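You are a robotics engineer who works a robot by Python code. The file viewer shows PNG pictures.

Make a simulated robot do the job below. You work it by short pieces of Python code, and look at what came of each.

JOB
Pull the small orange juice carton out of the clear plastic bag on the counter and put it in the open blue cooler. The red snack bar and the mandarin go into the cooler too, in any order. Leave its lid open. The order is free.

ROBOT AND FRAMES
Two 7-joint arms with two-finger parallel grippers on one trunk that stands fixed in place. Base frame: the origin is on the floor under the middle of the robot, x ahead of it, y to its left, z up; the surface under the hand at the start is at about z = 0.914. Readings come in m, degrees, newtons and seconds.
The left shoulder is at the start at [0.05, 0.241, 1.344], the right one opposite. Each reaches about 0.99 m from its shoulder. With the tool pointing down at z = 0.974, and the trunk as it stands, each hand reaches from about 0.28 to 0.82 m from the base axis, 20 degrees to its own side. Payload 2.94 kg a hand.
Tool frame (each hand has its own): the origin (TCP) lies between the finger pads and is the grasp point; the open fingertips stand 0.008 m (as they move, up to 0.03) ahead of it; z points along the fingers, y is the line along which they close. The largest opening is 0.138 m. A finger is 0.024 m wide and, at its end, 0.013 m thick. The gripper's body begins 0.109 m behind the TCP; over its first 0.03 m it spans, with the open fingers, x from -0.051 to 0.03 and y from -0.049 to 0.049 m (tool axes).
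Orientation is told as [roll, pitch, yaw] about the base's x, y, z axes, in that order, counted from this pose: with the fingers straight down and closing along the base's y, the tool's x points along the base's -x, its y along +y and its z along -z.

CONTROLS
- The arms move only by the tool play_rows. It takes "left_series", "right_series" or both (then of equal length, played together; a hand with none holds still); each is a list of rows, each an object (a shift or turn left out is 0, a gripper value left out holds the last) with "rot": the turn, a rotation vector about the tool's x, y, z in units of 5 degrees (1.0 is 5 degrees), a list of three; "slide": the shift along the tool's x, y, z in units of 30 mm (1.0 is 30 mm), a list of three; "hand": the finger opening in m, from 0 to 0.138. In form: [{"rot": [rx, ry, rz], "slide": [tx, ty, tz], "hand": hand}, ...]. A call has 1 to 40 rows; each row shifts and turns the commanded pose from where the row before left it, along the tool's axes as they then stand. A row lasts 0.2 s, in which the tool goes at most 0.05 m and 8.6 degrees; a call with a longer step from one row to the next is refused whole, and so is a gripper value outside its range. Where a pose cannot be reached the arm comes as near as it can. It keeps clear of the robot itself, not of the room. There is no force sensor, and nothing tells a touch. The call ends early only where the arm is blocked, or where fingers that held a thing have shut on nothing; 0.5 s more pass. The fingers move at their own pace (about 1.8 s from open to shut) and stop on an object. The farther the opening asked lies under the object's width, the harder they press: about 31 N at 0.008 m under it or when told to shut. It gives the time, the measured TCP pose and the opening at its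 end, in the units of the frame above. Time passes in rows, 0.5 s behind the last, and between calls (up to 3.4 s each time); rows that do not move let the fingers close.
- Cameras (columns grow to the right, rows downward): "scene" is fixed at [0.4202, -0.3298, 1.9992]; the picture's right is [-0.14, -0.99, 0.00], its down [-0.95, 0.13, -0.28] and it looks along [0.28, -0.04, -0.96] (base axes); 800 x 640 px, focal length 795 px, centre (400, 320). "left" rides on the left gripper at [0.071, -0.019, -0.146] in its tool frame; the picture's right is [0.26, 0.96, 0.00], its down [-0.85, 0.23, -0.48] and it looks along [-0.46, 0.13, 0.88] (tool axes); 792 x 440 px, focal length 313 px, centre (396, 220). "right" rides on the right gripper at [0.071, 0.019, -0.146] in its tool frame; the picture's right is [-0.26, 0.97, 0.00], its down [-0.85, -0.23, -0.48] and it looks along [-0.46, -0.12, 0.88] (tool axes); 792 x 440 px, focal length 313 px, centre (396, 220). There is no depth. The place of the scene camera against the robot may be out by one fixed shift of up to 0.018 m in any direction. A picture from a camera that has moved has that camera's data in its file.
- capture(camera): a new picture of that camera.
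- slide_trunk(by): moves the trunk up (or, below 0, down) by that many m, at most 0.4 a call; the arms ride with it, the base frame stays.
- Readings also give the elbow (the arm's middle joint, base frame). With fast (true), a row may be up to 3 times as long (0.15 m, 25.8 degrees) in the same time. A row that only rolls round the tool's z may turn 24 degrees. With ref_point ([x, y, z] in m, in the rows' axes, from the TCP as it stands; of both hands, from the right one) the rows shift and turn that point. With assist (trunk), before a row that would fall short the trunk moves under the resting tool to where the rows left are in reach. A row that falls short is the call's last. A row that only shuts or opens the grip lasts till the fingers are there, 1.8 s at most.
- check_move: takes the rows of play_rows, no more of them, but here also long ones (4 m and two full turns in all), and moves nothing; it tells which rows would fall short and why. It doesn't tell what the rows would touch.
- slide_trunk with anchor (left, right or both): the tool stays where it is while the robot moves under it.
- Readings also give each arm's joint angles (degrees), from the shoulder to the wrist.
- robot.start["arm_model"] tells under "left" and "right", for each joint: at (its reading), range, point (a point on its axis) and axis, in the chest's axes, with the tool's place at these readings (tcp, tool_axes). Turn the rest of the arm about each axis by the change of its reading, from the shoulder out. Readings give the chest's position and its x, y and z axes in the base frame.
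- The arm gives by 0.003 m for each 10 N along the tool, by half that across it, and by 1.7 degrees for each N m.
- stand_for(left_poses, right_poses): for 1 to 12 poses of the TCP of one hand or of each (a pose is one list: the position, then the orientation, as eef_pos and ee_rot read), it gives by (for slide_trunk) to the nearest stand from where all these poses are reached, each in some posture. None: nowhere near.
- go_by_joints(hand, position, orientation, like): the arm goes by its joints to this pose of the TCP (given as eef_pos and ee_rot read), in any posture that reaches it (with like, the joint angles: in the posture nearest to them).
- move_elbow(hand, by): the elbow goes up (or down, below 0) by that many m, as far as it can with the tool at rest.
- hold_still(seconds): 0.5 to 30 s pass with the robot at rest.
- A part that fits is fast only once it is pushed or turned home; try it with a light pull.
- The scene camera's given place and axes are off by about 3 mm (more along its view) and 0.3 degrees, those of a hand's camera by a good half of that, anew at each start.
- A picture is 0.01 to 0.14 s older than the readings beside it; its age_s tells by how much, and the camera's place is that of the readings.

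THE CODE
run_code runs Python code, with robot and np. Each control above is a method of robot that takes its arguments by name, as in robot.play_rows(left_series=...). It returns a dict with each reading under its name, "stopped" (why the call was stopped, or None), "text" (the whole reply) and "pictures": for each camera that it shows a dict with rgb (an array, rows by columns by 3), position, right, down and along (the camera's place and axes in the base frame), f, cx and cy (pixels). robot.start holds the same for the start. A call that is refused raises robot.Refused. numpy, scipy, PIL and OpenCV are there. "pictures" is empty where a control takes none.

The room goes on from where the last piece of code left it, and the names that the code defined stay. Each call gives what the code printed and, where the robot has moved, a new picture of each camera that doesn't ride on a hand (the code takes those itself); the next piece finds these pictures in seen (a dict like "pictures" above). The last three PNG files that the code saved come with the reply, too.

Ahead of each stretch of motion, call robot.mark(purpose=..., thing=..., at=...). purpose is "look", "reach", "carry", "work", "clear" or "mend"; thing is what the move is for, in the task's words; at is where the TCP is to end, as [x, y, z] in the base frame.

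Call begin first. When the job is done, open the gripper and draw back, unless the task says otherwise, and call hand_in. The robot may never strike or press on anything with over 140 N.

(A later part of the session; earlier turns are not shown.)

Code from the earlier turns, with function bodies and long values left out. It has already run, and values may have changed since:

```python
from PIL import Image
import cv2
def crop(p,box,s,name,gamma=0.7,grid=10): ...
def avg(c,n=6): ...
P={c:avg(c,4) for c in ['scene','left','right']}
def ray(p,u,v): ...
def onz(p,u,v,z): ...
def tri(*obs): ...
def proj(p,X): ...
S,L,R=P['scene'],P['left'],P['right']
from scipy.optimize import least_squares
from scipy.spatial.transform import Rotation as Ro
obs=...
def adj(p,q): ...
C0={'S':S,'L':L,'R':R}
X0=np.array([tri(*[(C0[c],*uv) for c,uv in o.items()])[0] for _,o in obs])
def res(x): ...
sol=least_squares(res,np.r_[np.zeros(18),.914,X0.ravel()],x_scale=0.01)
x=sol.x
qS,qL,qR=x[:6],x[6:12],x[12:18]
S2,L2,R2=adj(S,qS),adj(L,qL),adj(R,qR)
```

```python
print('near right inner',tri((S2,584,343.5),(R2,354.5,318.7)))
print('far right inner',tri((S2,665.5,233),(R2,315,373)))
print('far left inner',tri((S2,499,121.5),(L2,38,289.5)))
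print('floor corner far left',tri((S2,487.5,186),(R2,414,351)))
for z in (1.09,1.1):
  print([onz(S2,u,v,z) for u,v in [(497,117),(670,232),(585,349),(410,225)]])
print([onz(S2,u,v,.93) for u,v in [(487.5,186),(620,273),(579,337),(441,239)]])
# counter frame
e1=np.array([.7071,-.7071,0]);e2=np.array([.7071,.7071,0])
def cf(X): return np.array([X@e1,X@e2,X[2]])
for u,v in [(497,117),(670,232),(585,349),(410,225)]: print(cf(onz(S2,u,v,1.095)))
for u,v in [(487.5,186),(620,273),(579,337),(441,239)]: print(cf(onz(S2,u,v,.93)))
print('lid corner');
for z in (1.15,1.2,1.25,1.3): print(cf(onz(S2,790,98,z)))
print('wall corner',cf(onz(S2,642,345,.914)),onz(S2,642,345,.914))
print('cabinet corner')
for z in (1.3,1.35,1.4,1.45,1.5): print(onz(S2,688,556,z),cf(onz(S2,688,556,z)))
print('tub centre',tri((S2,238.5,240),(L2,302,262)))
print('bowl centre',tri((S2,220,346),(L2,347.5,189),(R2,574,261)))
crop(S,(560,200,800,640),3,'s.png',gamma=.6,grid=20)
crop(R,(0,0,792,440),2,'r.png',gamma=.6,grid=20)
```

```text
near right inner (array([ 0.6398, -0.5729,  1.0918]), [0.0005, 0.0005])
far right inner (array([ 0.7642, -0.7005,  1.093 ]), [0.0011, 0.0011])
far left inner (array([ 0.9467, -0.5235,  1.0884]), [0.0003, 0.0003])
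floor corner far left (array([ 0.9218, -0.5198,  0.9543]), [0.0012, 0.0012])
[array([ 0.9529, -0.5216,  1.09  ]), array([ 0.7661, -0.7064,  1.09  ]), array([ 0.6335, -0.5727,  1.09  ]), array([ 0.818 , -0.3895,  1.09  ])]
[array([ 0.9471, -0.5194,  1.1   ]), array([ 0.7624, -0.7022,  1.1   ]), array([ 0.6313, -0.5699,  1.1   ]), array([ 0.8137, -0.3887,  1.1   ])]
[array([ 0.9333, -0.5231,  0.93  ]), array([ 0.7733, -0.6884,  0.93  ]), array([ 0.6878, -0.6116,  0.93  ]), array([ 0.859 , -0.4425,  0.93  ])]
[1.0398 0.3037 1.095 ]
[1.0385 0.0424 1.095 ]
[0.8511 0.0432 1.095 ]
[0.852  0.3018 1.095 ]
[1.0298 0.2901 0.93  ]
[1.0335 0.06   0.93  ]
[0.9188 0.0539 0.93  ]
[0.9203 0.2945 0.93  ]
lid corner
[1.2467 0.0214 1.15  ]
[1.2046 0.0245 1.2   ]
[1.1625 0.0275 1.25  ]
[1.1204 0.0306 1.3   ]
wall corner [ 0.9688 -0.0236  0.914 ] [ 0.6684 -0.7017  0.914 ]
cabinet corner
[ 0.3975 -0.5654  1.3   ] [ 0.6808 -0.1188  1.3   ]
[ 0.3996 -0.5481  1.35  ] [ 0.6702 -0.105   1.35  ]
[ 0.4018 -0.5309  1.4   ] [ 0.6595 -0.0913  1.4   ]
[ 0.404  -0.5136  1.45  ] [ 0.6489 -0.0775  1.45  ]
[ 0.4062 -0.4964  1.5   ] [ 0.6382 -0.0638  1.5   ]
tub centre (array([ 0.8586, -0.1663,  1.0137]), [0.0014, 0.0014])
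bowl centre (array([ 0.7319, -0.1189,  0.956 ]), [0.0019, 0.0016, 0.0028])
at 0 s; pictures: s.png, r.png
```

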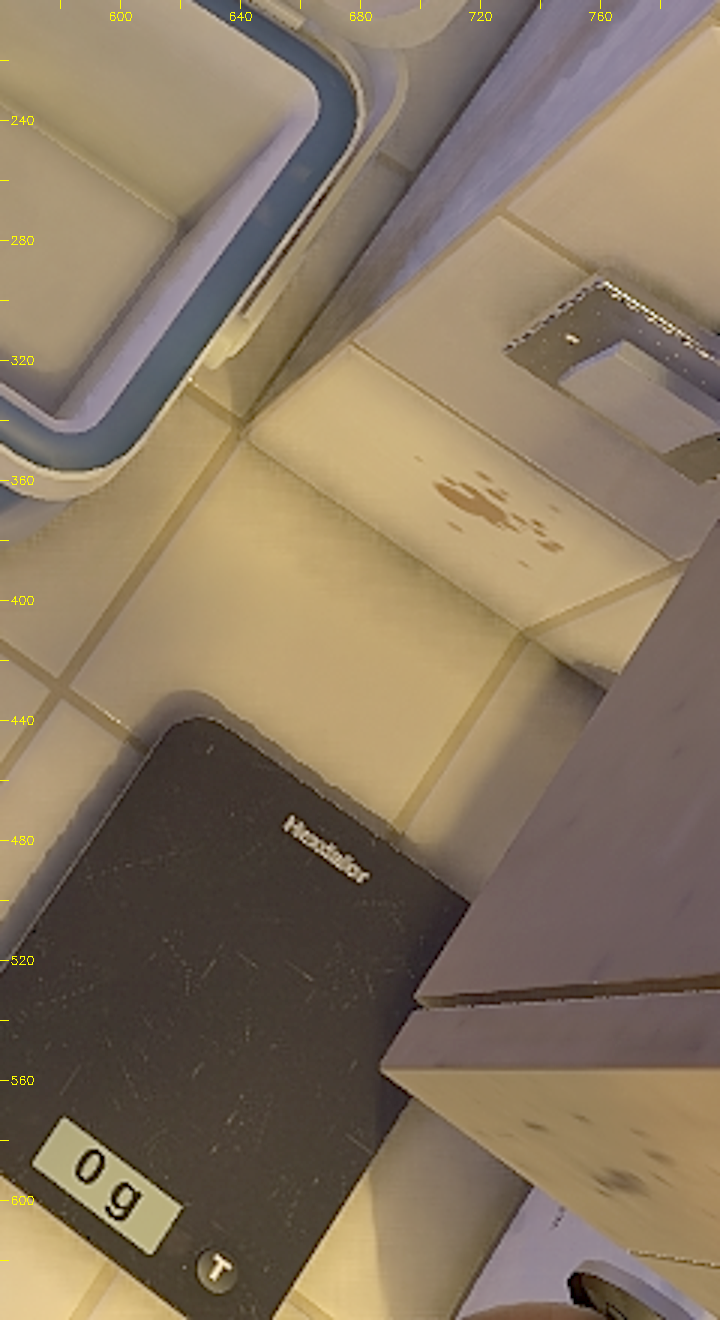

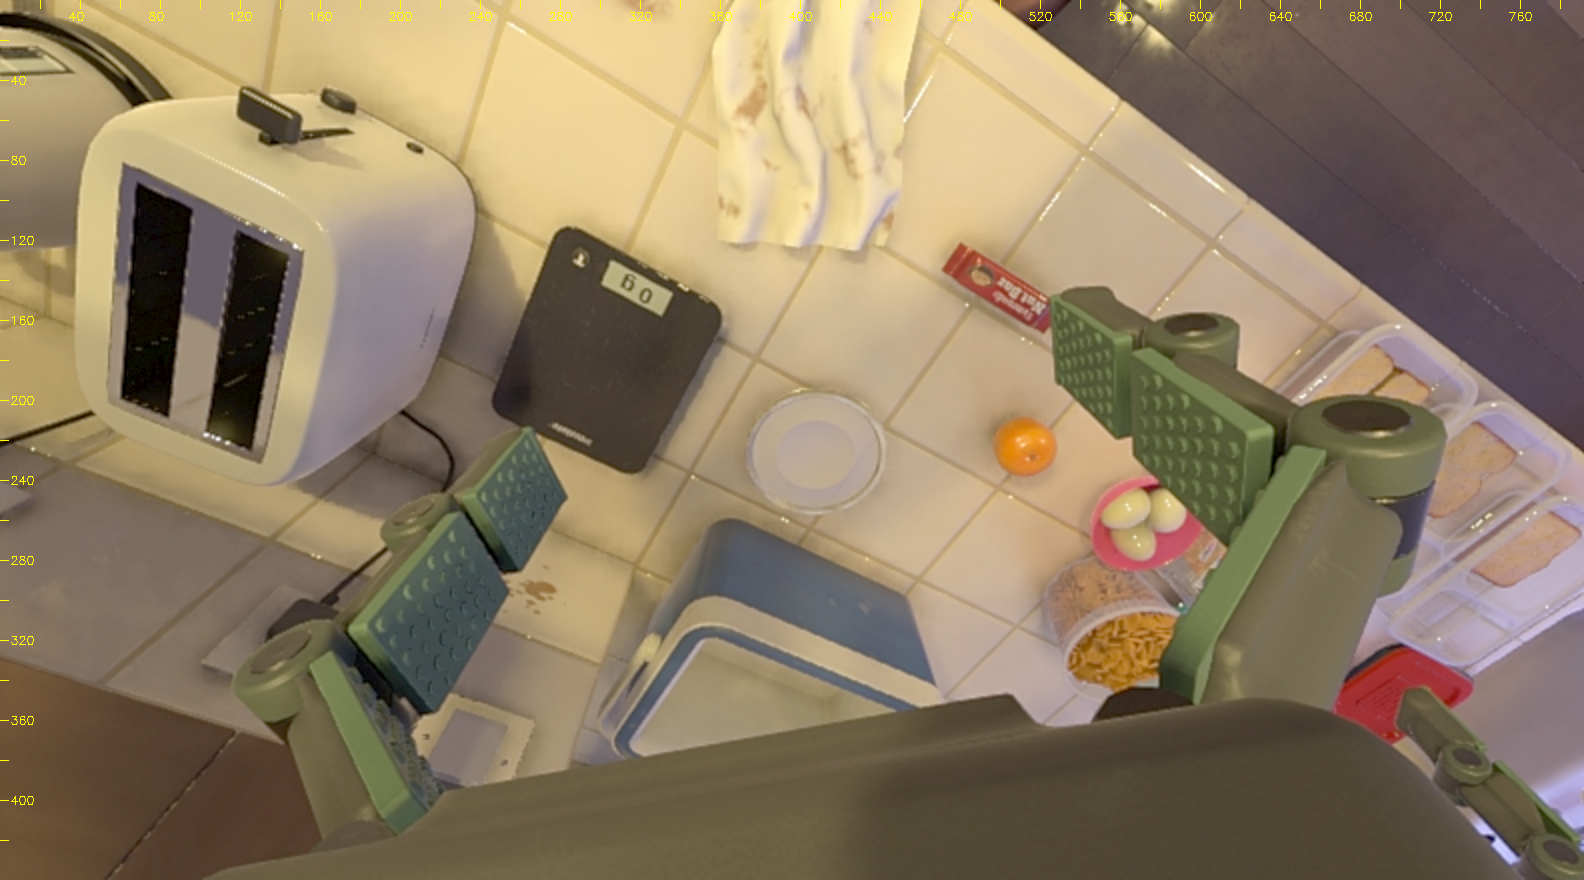

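```python
def bf(a,b,z): return a*e1+b*e2+np.array([0,0,z])
R0=np.diag([-1.,1,-1])
def rpy2R(r): return Ro.from_euler('xyz',r,degrees=True).as_matrix()@R0
def R2rpy(M): return Ro.from_matrix(M@R0).as_euler('xyz',degrees=True)
def ori(yaw,tilt=0,az=0):
    # fingers lean by tilt toward azimuth az
    ax=np.array([np.sin(np.radians(az)),-np.cos(np.radians(az)),0])
    return Ro.from_rotvec(ax*np.radians(tilt)).as_matrix()@rpy2R([0,0,yaw])
def pose(p,M): return [float(v) for v in list(p)+list(R2rpy(M))]
print(ori(45,20,0)[:,2])
for name,p in [('carton',[.801,-.045,1.02]),('cartonup',[.801,-.045,1.23]),('cool',bf(.94,.17,.96)),('coolup',bf(.94,.17,1.23)),('bar',[.443,-.234,.925]),('mand',[.612,-.232,.935])]:
    for yaw in (45,-45,-135):
        out=[]
        for t in (0,10,20):
            az=np.degrees(np.arctan2(p[1]+.241,p[0]-.05))
            r=robot.stand_for(right_poses=[pose(p,ori(yaw,t,az))])
            out.append(r.get('by'))
        print(name,yaw,out)
print(r)
```

```text
[ 0.342   0.     -0.9397]
carton 45 [None, None, -0.1]
carton -45 [None, None, 0.0]
carton -135 [None, None, -0.1]
cartonup 45 [None, None, None]
cartonup -45 [None, None, None]
cartonup -135 [None, None, None]
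cool 45 [None, None, -0.3]
cool -45 [None, None, -0.3]
cool -135 [None, None, -0.3]
coolup 45 [None, None, None]
coolup -45 [None, None, None]
coolup -135 [None, None, None]
bar 45 [0.0, 0.0, 0.0]
bar -45 [0.0, 0.0, 0.0]
bar -135 [0.0, 0.0, 0.0]
mand 45 [0.0, 0.0, 0.0]
mand -45 [0.0, 0.0, 0.0]
mand -135 [0.0, 0.0, 0.0]
{'stopped': None, 'text': 'by: 0.0', 'by': 0.0, 'pictures': {}}
at 0 s; pictures: scene
```

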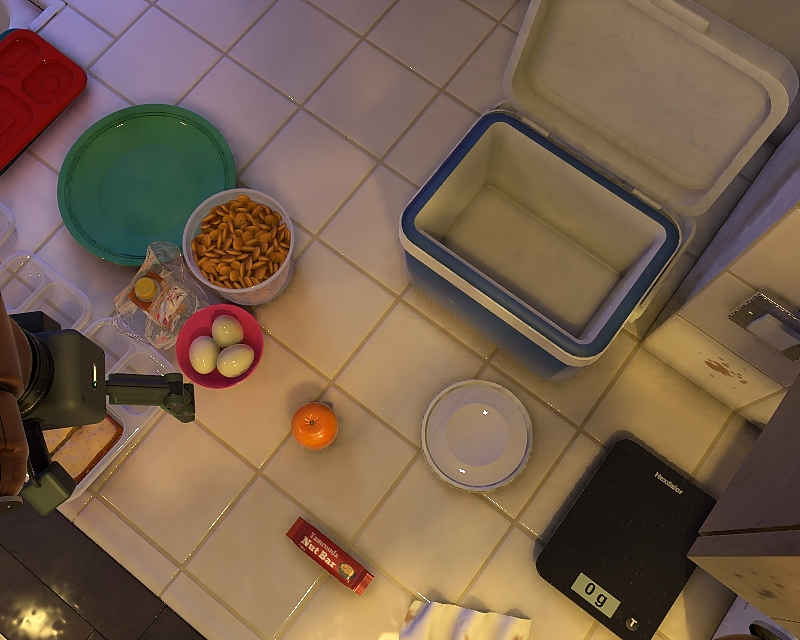

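```python
AM=robot.start['arm_model']
st=robot.start
def chest(st): return np.array(st['chest position']),np.array(st['chest axes']).T
def fk(h,q,ch):
    m=AM[h];Rm=np.eye(3);t=np.zeros(3);pts=[]
    for i in range(7):
        p=np.array(m['point'][i]);a=np.array(m['axis'][i]);a=a/np.linalg.norm(a)
        pts.append(Rm@p+t)
        Ri=Ro.from_rotvec(a*np.radians(q[i]-m['at'][i])).as_matrix()
        t=t+Rm@(p-Ri@p);Rm=Rm@Ri
    c,A=ch
    return c+A@(Rm@np.array(m['tcp'])+t),A@Rm@np.array(m['tool_axes']).T,np.array([c+A@p for p in pts])
ch=chest(st)
for h in('left','right'): print(fk(h,st[h+'_joint angles'],ch))
for name,p in [('carton',[.801,-.045,1.02]),('cartonup',[.801,-.045,1.17]),('cool',bf(.94,.17,.96)),('coolcart',bf(.92,.17,1.05)),('coolup',bf(.92,.17,1.23))]:
    for yaw in (45,):
        out=[]
        for t in (10,15,20,25,30,35,40):
            az=np.degrees(np.arctan2(p[1]+.241,p[0]-.05))
            r=robot.stand_for(right_poses=[pose(p,ori(yaw,t,az))])
            out.append(r.get('by'))
        print(name,yaw,out)
for z in (.6,.8,.95,1.05,1.2,1.35):
    print(z,[(x,robot.stand_for(right_poses=[pose([x,-.24,z],ori(0))]).get('by')) for x in (.7,.73,.76,.79,.82,.85)])
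```

```text
(array([ 0.584 , -0.0779,  1.3047]), array([[-1.0001, -0.0002,  0.    ],
       [-0.0001,  1.    , -0.    ],
       [-0.    , -0.    , -1.0001]]), array([[ 0.0285,  0.1744,  1.3211],
       [ 0.0505,  0.2407,  1.3452],
       [ 0.1614,  0.239 ,  1.3633],
       [ 0.4175,  0.2056,  1.4176],
       [ 0.4713,  0.1155,  1.4646],
       [ 0.5839, -0.078 ,  1.5617],
       [ 0.5839, -0.0779,  1.5067]]))
(array([ 0.3109, -0.4055,  1.369 ]), array([[-1.0001,  0.    ,  0.    ],
       [-0.0001,  1.    , -0.    ],
       [-0.    , -0.    , -1.0001]]), array([[ 0.0285, -0.1755,  1.3211],
       [ 0.0484, -0.2459,  1.3321],
       [ 0.047 , -0.3529,  1.3664],
       [ 0.0696, -0.5971,  1.464 ],
       [ 0.1632, -0.572 ,  1.5259],
       [ 0.3109, -0.4055,  1.626 ],
       [ 0.3109, -0.4055,  1.571 ]]))
carton 45 [None, -0.4, -0.1, -0.4, -0.4, -0.4, -0.4]
cartonup 45 [None, None, 0.0, 0.0, 0.1, 0.1, 0.1]
cool 45 [None, -0.3, -0.3, -0.3, -0.3, -0.3, -0.3]
coolcart 45 [None, -0.2, -0.1, -0.2, -0.2, -0.2, -0.2]
coolup 45 [None, None, 0.1, 0.1, 0.0, 0.0, 0.0]
0.6 [(0.7, -0.4), (0.73, -0.4), (0.76, -0.4), (0.79, -0.4), (0.82, -0.4), (0.85, -0.4)]
0.8 [(0.7, -0.3), (0.73, -0.4), (0.76, -0.4), (0.79, -0.4), (0.82, -0.4), (0.85, -0.4)]
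0.95 [(0.7, -0.3), (0.73, -0.3), (0.76, -0.3), (0.79, -0.3), (0.82, None), (0.85, None)]
1.05 [(0.7, -0.1), (0.73, -0.1), (0.76, -0.2), (0.79, None), (0.82, None), (0.85, None)]
1.2 [(0.7, 0.0), (0.73, 0.0), (0.76, None), (0.79, None), (0.82, None), (0.85, None)]
1.35 [(0.7, 0.2), (0.73, 0.2), (0.76, None), (0.79, None), (0.82, None), (0.85, None)]
at 0 s; pictures: scene
```

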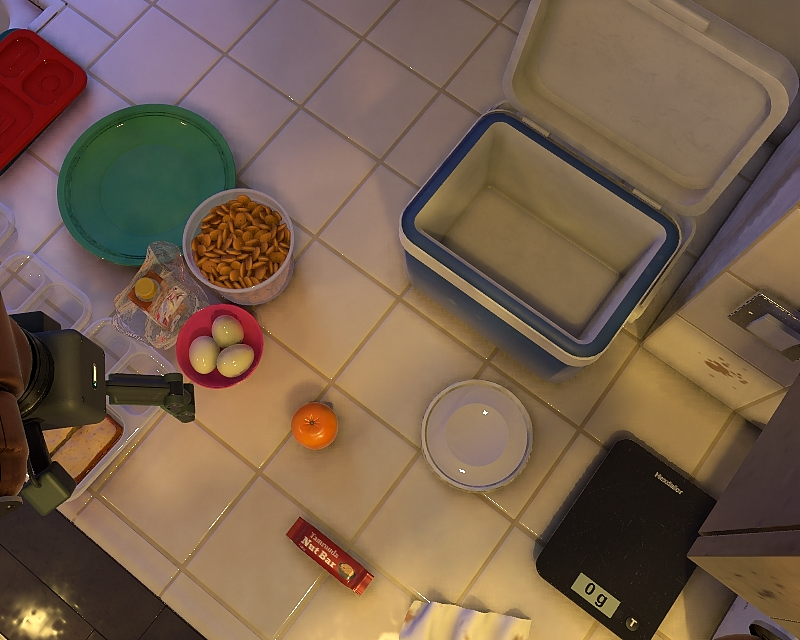

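```python
import time
t0=time.time()
for z in (1.25,1.15,1.1,1.05,1.0,.95,.9):
    lo,hi=.72,.92;by=None
    for _ in range(6):
        m=(lo+hi)/2
        b=robot.stand_for(right_poses=[pose([m,-.246,z],ori(-150))]).get('by')
        if b is None: hi=m
        else: lo=m;by=b
    print(z,round(lo,3),by,round(time.time()-t0))
def plane(p,a,b):
    o,d1=ray(p,*a);_,d2=ray(p,*b);n=np.cross(d1,d2);return o,n/np.linalg.norm(n)
o,n=plane(R2,(0,330),(140,372))
for uv in [(688,556),(770,629)]:
    o2,d=ray(S2,*uv);X=o2+d*((o-o2)@n)/(d@n);print('cabinet',X,cf(X))
print('counter edge',cf(onz(S2,58,510,.914)),cf(onz(R2,600,75,.914)))
print('toaster',cf(onz(R2,236,95,.93)),cf(onz(R2,165,115,1.1)))
def rows_from(p0,M0,poses,hands=None):
    rows=[];p,M=np.array(p0,float),M0
    for i,(p1,M1) in enumerate(poses):
        r={'slide':[float(v) for v in M.T@(np.array(p1)-p)/.03],'rot':[float(v) for v in np.degrees(Ro.from_matrix(M.T@M1).as_rotvec())/5]}
        if hands is not None and hands[i] is not None: r['hand']=float(hands[i])
        rows.append(r);p,M=np.array(p1,float),M1
    return rows
def cur(h): return np.array(st[h+'_eef_pos']),rpy2R(st[h+'_ee_rot'])
r=robot.check_move(right_series=rows_from(*cur('right'),[([.443,-.234,1.1],ori(-135,25,45)),([.801,-.045,1.15],ori(-135,25,45)),([.801,-.045,1.03],ori(-135,25,45)),([.801,-.045,1.03],ori(-135,20,45)),([.801,-.045,1.03],ori(-135,15,45))]))
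print(r)
```

```text
1.25 0.736 0.2 1
1.15 0.739 0.0 1
1.1 0.748 -0.1 2
1.05 0.761 -0.2 2
1.0 0.779 -0.3 3
0.95 0.801 -0.4 3
0.9 0.82 -0.4 3
cabinet [ 0.4015 -0.5332  1.3932] [ 0.661  -0.0931  1.3932]
cabinet [ 0.3457 -0.5774  1.3979] [ 0.6527 -0.1639  1.3979]
counter edge [0.3052 0.4716 0.914 ] [0.2985 0.2221 0.914 ]
toaster [ 0.6408 -0.3108  0.93  ] [ 0.6511 -0.3216  1.1   ]
{'stopped': None, 'text': 'right hand would fall short: row 2, 3, 4, 5 (row 2: the arm would meet the other arm; short by 0.194 m and 0.0 degrees; another posture of the arm reaches the last pose; with assist the robot looks for a place from which the rows are in reach)', 'right hand would fall short': 'row 2, 3, 4, 5 (row 2: the arm would meet the other arm; short by 0.194 m and 0.0 degrees; another posture of the arm reaches the last pose; with assist the robot looks for a place from which the rows are in reach)', 'pictures': {}}
at 0 s; pictures: scene
```

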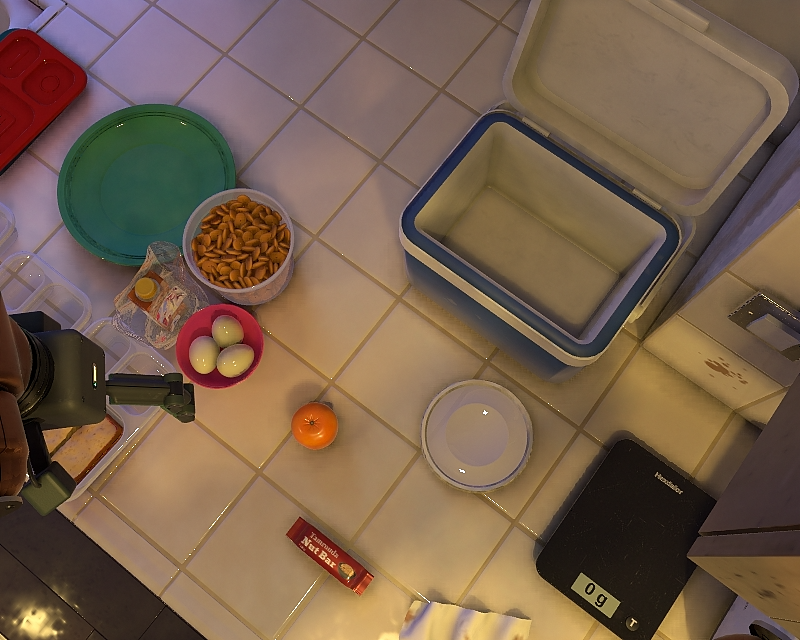

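```python
from scipy.spatial.transform import Slerp
def path(p0,M0,wps,v=.03,w=7.,blend=.04,ease=2):
    # wps: list of (p,M); smooth path with rounded corners and eased ends
    Ps=np.array([p0]+[np.array(a,float) for a,_ in wps]);Rs=Ro.from_matrix([M0]+[m for _,m in wps])
    d=[max(np.linalg.norm(Ps[i+1]-Ps[i])/v,np.degrees((Rs[i].inv()*Rs[i+1]).magnitude())/w,1e-3) for i in range(len(wps))]
    T=np.r_[0,np.cumsum(d)];sl=Slerp(T,Rs)
    def lin(s): return np.array([np.interp(s,T,Ps[:,k]) for k in range(3)])
    def at(s):
        for i in range(1,len(T)-1):
            h=min(blend/v,d[i-1]/2,d[i]/2)
            if abs(s-T[i])<h:
                u=(s-T[i]+h)/(2*h);return (1-u)**2*lin(T[i]-h)+2*u*(1-u)*Ps[i]+u*u*lin(T[i]+h)
        return lin(s)
    n=1
    while True:
        wt=np.array([min(1,(i+1)/(ease+1),(n-i)/(ease+1)) for i in range(n)])
        if wt.sum()>=T[-1]:break
        n+=1
    ss=np.minimum(np.cumsum(wt)/wt.sum()*T[-1],T[-1])
    return [(at(s),sl(s).as_matrix()) for s in ss]
def mk(h,wps,hand=None,**k):
    p0,M0=cur(h);ps=path(p0,M0,wps,**k)
    return rows_from(p0,M0,ps,[hand]+[None]*(len(ps)-1))
def pad(a,b):
    n=max(len(a),len(b));z={'slide':[0,0,0],'rot':[0,0,0]}
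    return a+[dict(z) for _ in range(n-len(a))],b+[dict(z) for _ in range(n-len(b))]
def play(**k):
    global st
    st=robot.play_rows(**k);print(st['text']);return st
crop(R,(440,0,620,80),6,'r.png',gamma=.5)
for z in (.3,.45,.6,.75): print(onz(R2,517,13,z),onz(R2,535,0,z))
```

```text
[0.2396 0.02   0.3   ] [0.2193 0.0783 0.3   ]
[ 0.2395 -0.0303  0.45  ] [0.2218 0.0207 0.45  ]
[ 0.2394 -0.0806  0.6   ] [ 0.2242 -0.0368  0.6   ]
[ 0.2393 -0.1309  0.75  ] [ 0.2266 -0.0943  0.75  ]
at 0 s; pictures: r.png
```

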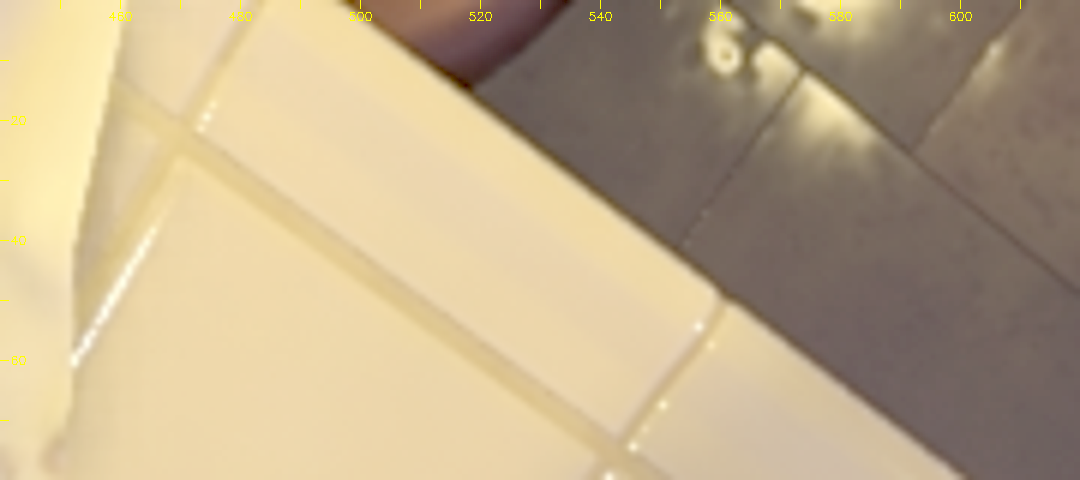

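```python
robot.mark(purpose='reach',thing='red snack bar',at=[.443,-.234,.95])
st=robot.slide_trunk(by=-0.2);print(st['text'])
La=avg('left',3);Ra=avg('right',3)
crop(La,(0,0,792,440),2,'l.png',grid=20);crop(Ra,(0,0,792,440),2,'r.png',grid=20)
```

```text
time: 3.3
left_eef_pos: [0.5839, -0.0778, 1.1038]
left_ee_rot: [0.0, -0.2, 0.1]
left_opening: 0.1381
left_joint angles: [104.8, 23.8, -49.2, 83.8, 96.4, -115.1, 85.1]
left_elbow: [0.4599, 0.2276, 1.21]
right_eef_pos: [0.3103, -0.4057, 1.1668]
right_ee_rot: [0.1, 0.0, -0.1]
right_opening: 0.1379
right_joint angles: [69.0, 124.4, -32.3, 114.2, -51.5, 107.6, -156.1]
right_elbow: [0.0299, -0.5762, 1.3035]
trunk travel left (down, up): [-0.291, 0.443]
chest position: [0.0469, -0.0009, 1.1203]
chest axes: [[0.9916, 0.0, -0.1292], [0.0001, 1.0, 0.0004], [0.1292, -0.0004, 0.9916]]
at 3 s; pictures: scene, l.png, r.png
```

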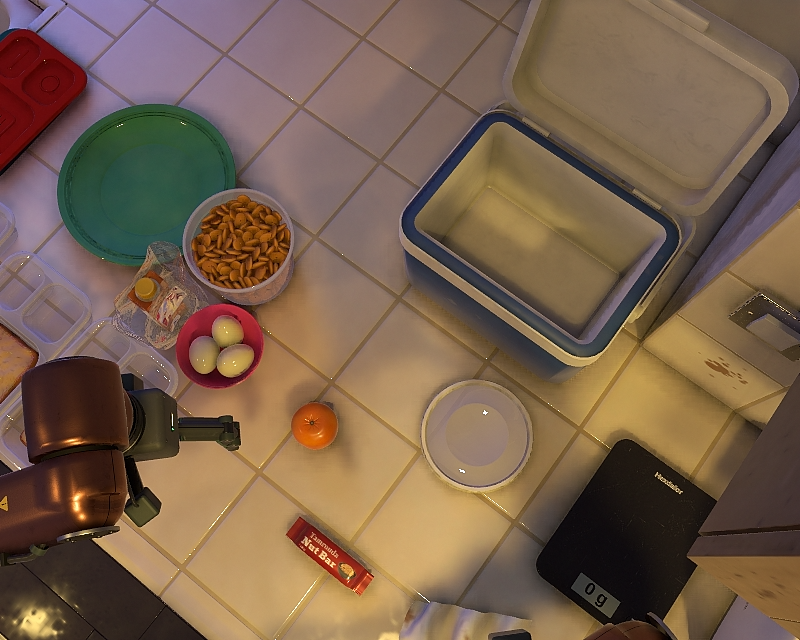

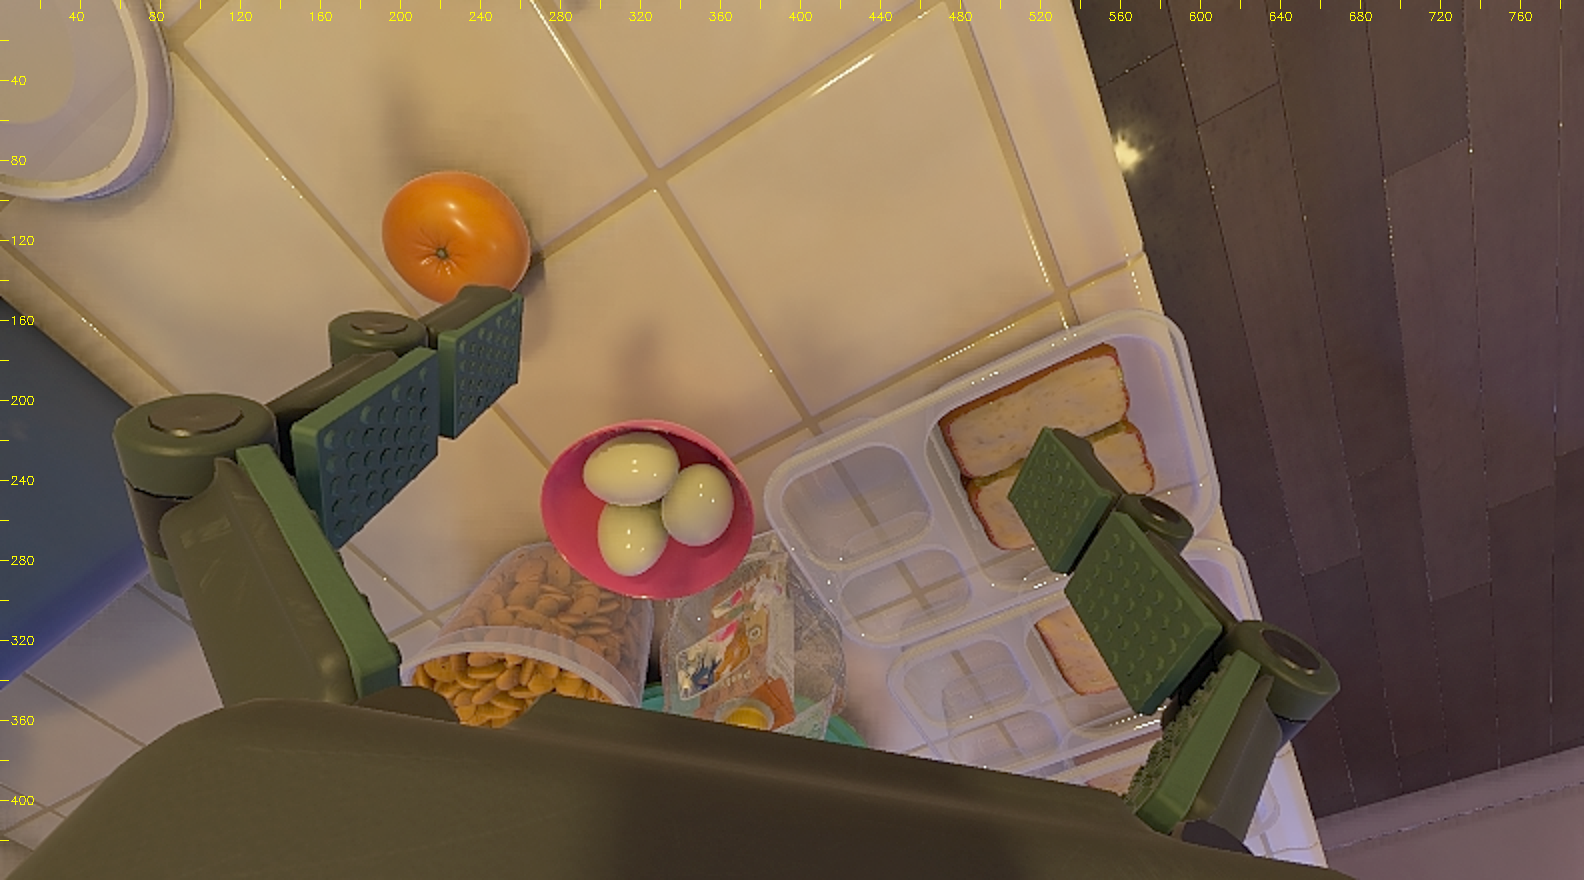

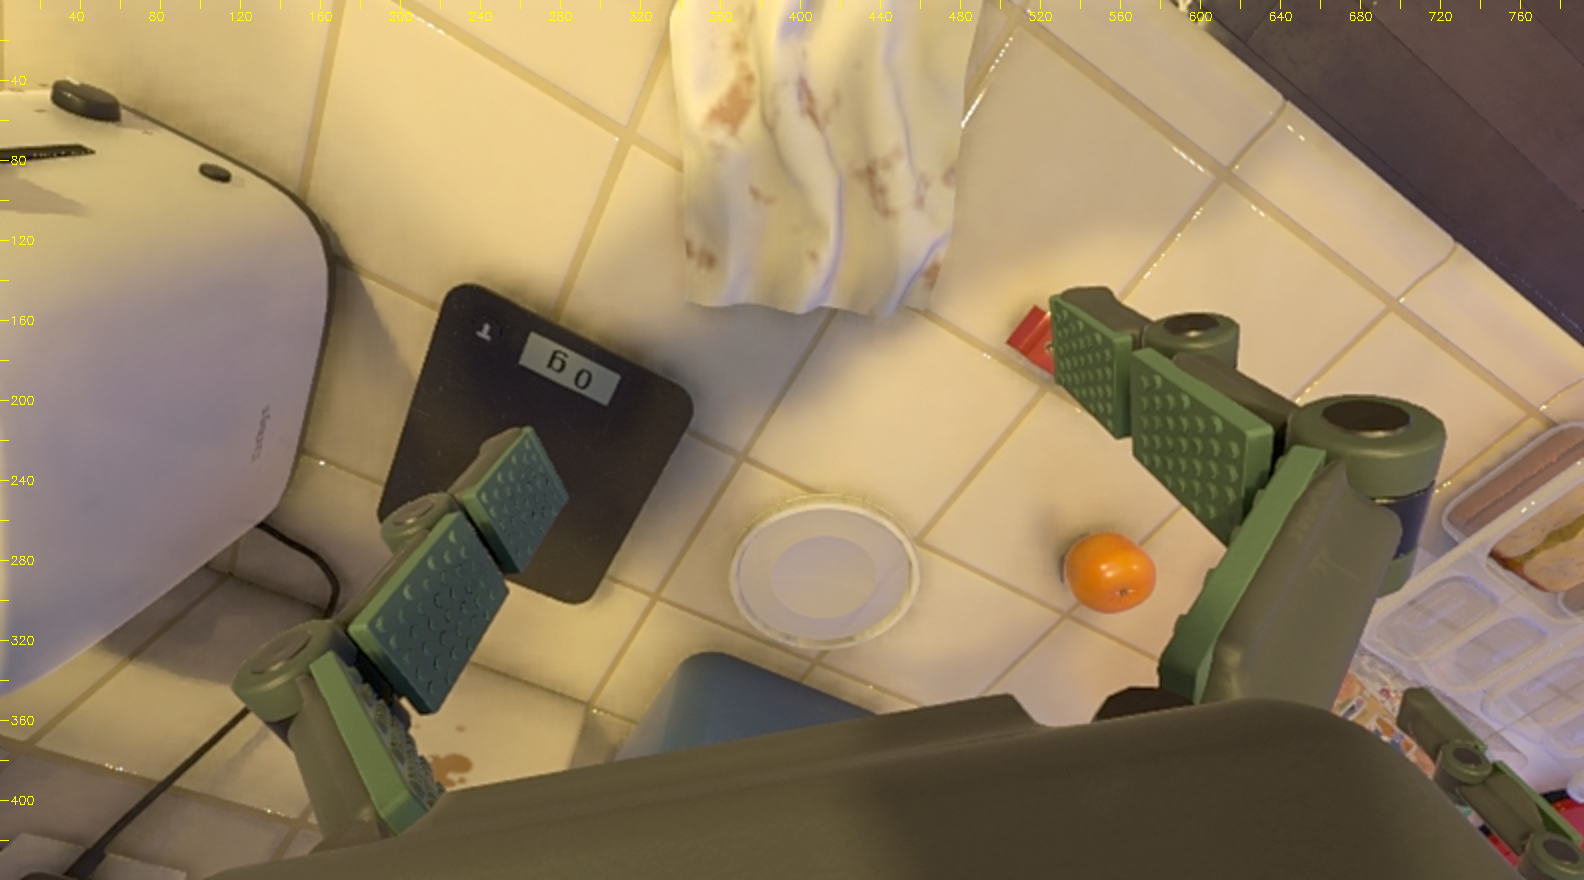

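```python
bar=np.array([.4435,-.2343,.914])
Mbar=ori(-135,15,45)
tipb=bar+e2*.012+[0,0,.006]
Gbar=tipb-Mbar[:,2]*.03
Hbar=Gbar-Mbar[:,2]*.07
print(Gbar,Hbar)
Lp=(np.array([.62,.13,1.11]),ori(-45,25,-45))
rr=mk('right',[(Hbar,Mbar)],hand=.065,w=8.2)
ll=mk('left',[Lp],v=.025)
ll,rr=pad(ll,rr);print(len(rr))
print(robot.check_move(left_series=ll,right_series=rr)['text'])
# whole bar route
Mc=ori(-225,15,-45)
tipc=bf(.962,.11,.946);Gc=tipc-Mc[:,2]*.03
route=[(Hbar,Mbar),(Gbar,Mbar),(Gbar+[0,0,.1],Mbar),(bf(.8,.11,1.17),Mc),(bf(.94,.11,1.15),Mc),(Gc,Mc)]
r2=rows_from(*cur('right'),route);l2=rows_from(*cur('left'),[Lp]);l2,r2=pad(l2,r2)
print(robot.check_move(left_series=l2,right_series=r2)['text'])
ch=chest(st);sh=ch[0]+ch[1]@np.array([.0196,-.2424,.0213]);print(sh,cf(sh))
def wd(p,M): return round(float(np.linalg.norm(np.array(p)-.257*M[:,2]-sh)),3)
print([wd(*w) for w in route])
```

```text
[ 0.4465 -0.2313  0.949 ] [ 0.4337 -0.2441  1.0166]
19
every row is in reach
every row is in reach
[ 0.0691 -0.2433  1.1388] [ 0.2209 -0.1232  1.1388]
[0.345, 0.337, 0.368, 0.629, 0.74, 0.711]
at 3 s; pictures: scene
```

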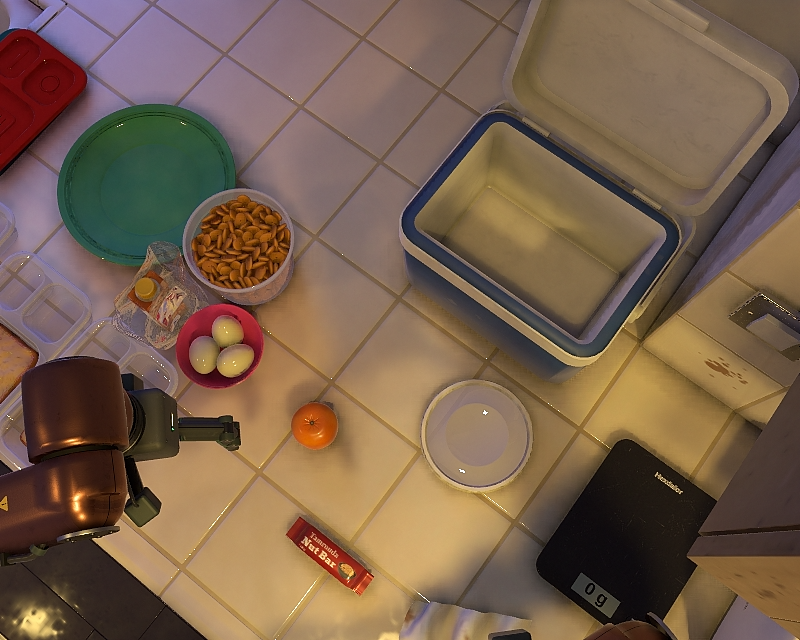

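```python
robot.mark(purpose='reach',thing='red snack bar',at=[float(v) for v in Gbar])
play(left_series=ll,right_series=rr)
Lb=avg('left',4);Rb=avg('right',3)
crop(Lb,(0,0,792,440),2,'l.png',grid=20);crop(Rb,(0,0,792,440),2,'r.png',grid=20)
```

```text
time: 7.6
left_eef_pos: [0.6197, 0.1299, 1.109]
left_ee_rot: [-0.2, -24.8, -44.9]
left_opening: 0.1381
left_joint angles: [90.5, 65.1, -46.5, 114.7, 97.5, -88.4, 27.6]
left_elbow: [0.3681, 0.4857, 1.2024]
right_eef_pos: [0.4329, -0.2429, 1.0155]
right_ee_rot: [0.1, 14.8, -134.7]
right_opening: 0.0648
right_joint angles: [65.5, 88.5, -33.2, 125.1, -75.0, 88.7, 11.0]
right_elbow: [0.2322, -0.5861, 1.1801]
left joints allow a turn about the tool's z of: [200.0, -140.0]
right joints allow a turn about the tool's z of: [160.0, -180.0]
trunk travel left (down, up): [-0.291, 0.443]
chest position: [0.0484, -0.0003, 1.1183]
chest axes: [[0.9915, 0.0, -0.13], [0.0, 1.0, 0.0001], [0.13, -0.0001, 0.9915]]
at 8 s; pictures: scene, l.png, r.png
```

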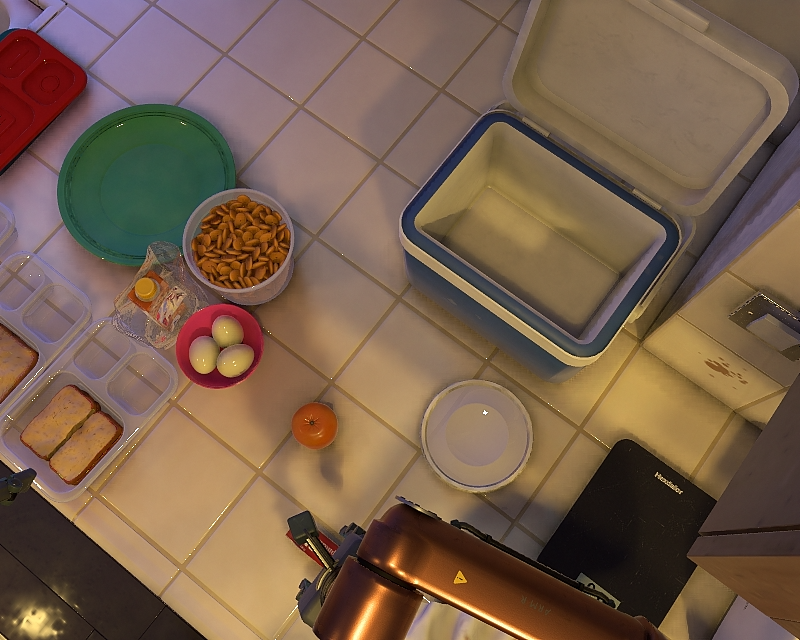

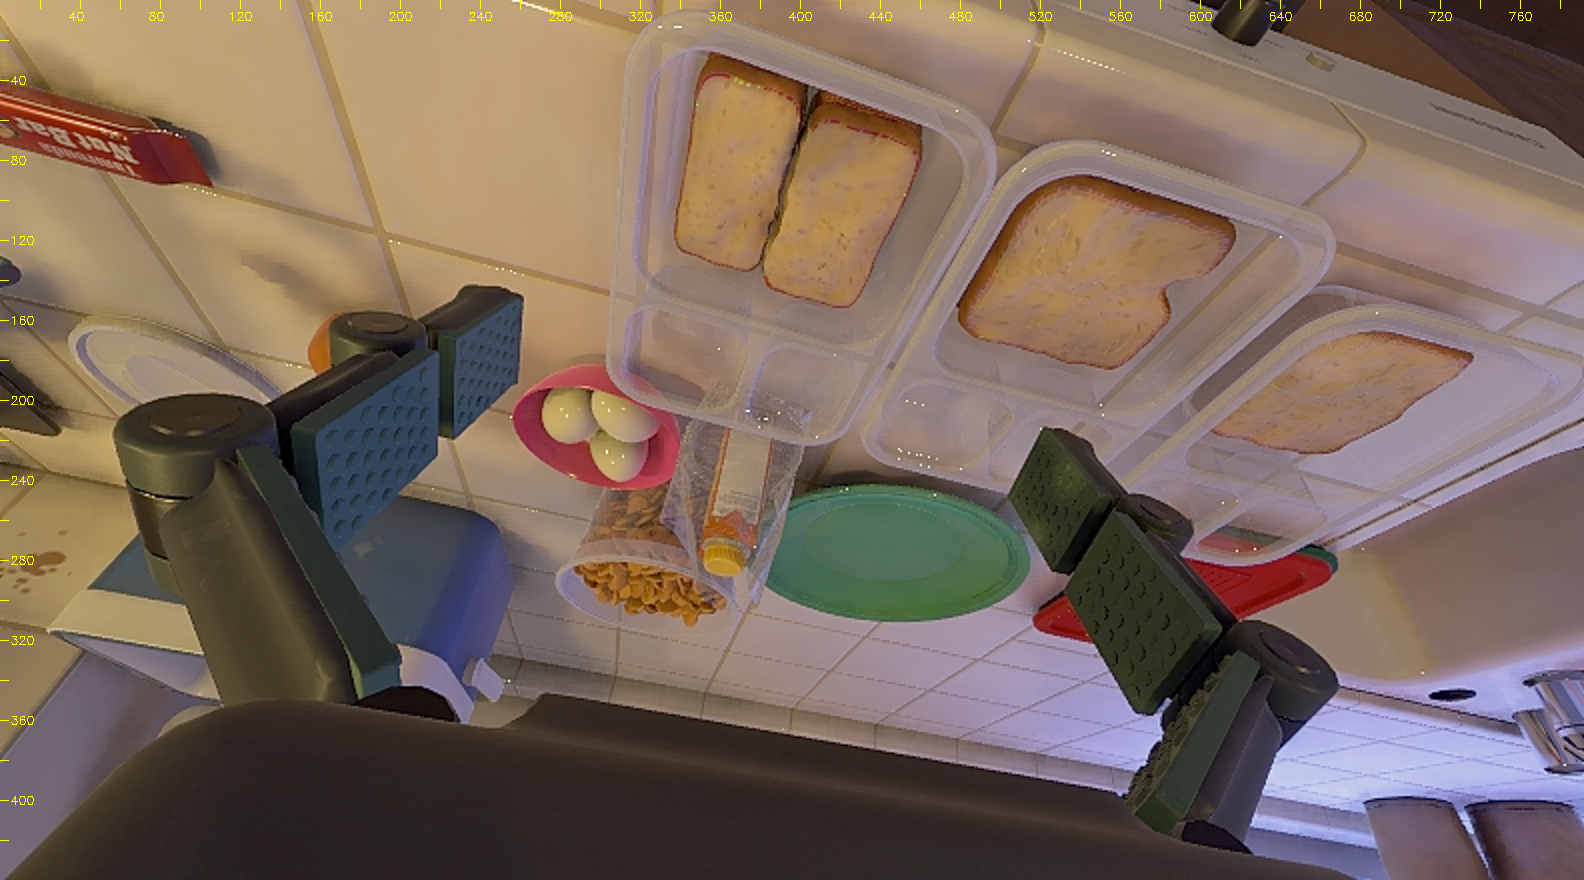

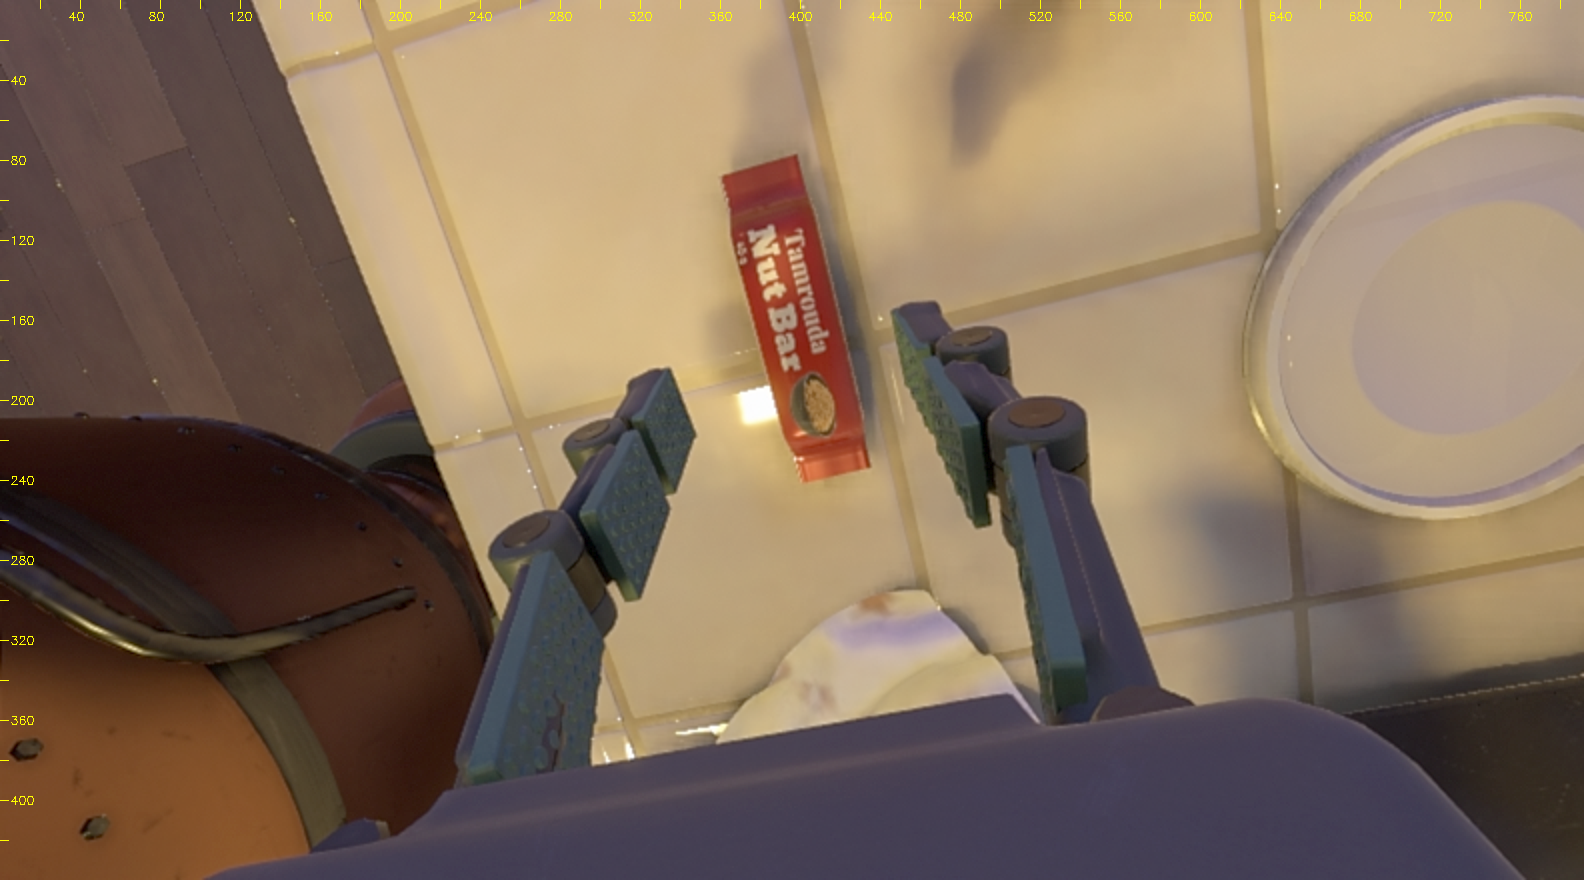

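```python
p,M=cur('right')
cs=np.array([onz(Rb,u,v,.923) for u,v in [(361,88),(399,77.5),(435.5,233),(401.5,241)]]);print(cs,cs.mean(0),[cf(c) for c in cs])
def tooly(pic,u,v,y,p,M):
    o,d=ray(pic,u,v);o=M.T@(o-p);d=M.T@d;return o+d*(y-o[1])/d[1]
def toolx(pic,u,v,x,p,M):
    o,d=ray(pic,u,v);o=M.T@(o-p);d=M.T@d;return o+d*(x-o[0])/d[0]
print(toolx(Rb,334.5,184,.012,p,M),toolx(Rb,348,217,-.012,p,M),toolx(Rb,446,155.5,.012,p,M))
print(tooly(Rb,334.5,184,-.0324,p,M),tooly(Rb,348,217,-.0324,p,M))
for a,b in [((169,50),(43,50)),((207.5,73.5),(107.5,86.5))]:
    X=tri((R,*a),(Ra,*b));print(X,cf(X[0]))
for z in (1.05,1.1,1.13): print(cf(onz(R2,150,62,z)),cf(onz(R2,165,112,z)))
crop(Lb,(310,190,430,330),8,'l.png')
crop(La,(310,250,440,380),8,'la.png')
```

```text
[[ 0.4798 -0.1781  0.923 ]
 [ 0.5003 -0.1993  0.923 ]
 [ 0.4127 -0.2864  0.923 ]
 [ 0.3918 -0.266   0.923 ]] [ 0.4461 -0.2324  0.923 ] [array([0.4652, 0.2133, 0.923 ]), array([0.4947, 0.2129, 0.923 ]), array([0.4943, 0.0893, 0.923 ]), array([0.4651, 0.089 , 0.923 ])]
[ 0.012  -0.034   0.0283] [-0.012  -0.0343  0.0303] [0.012  0.0331 0.0271]
[ 0.0137 -0.0324  0.0231] [-0.0092 -0.0324  0.0242]
(array([ 0.1455, -0.7265,  0.9548]), [0.0, 0.0]) [ 0.6166 -0.4108  0.9548]
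(array([ 0.1912, -0.6847,  0.9581]), [0.0001, 0.0001]) [ 0.6193 -0.349   0.9581]
[ 0.6162 -0.3782  1.05  ] [ 0.6722 -0.3488  1.05  ]
[ 0.5974 -0.3486  1.1   ] [ 0.6473 -0.3224  1.1   ]
[ 0.5861 -0.3308  1.13  ] [ 0.6324 -0.3065  1.13  ]
at 8 s; pictures: l.png, la.png
```

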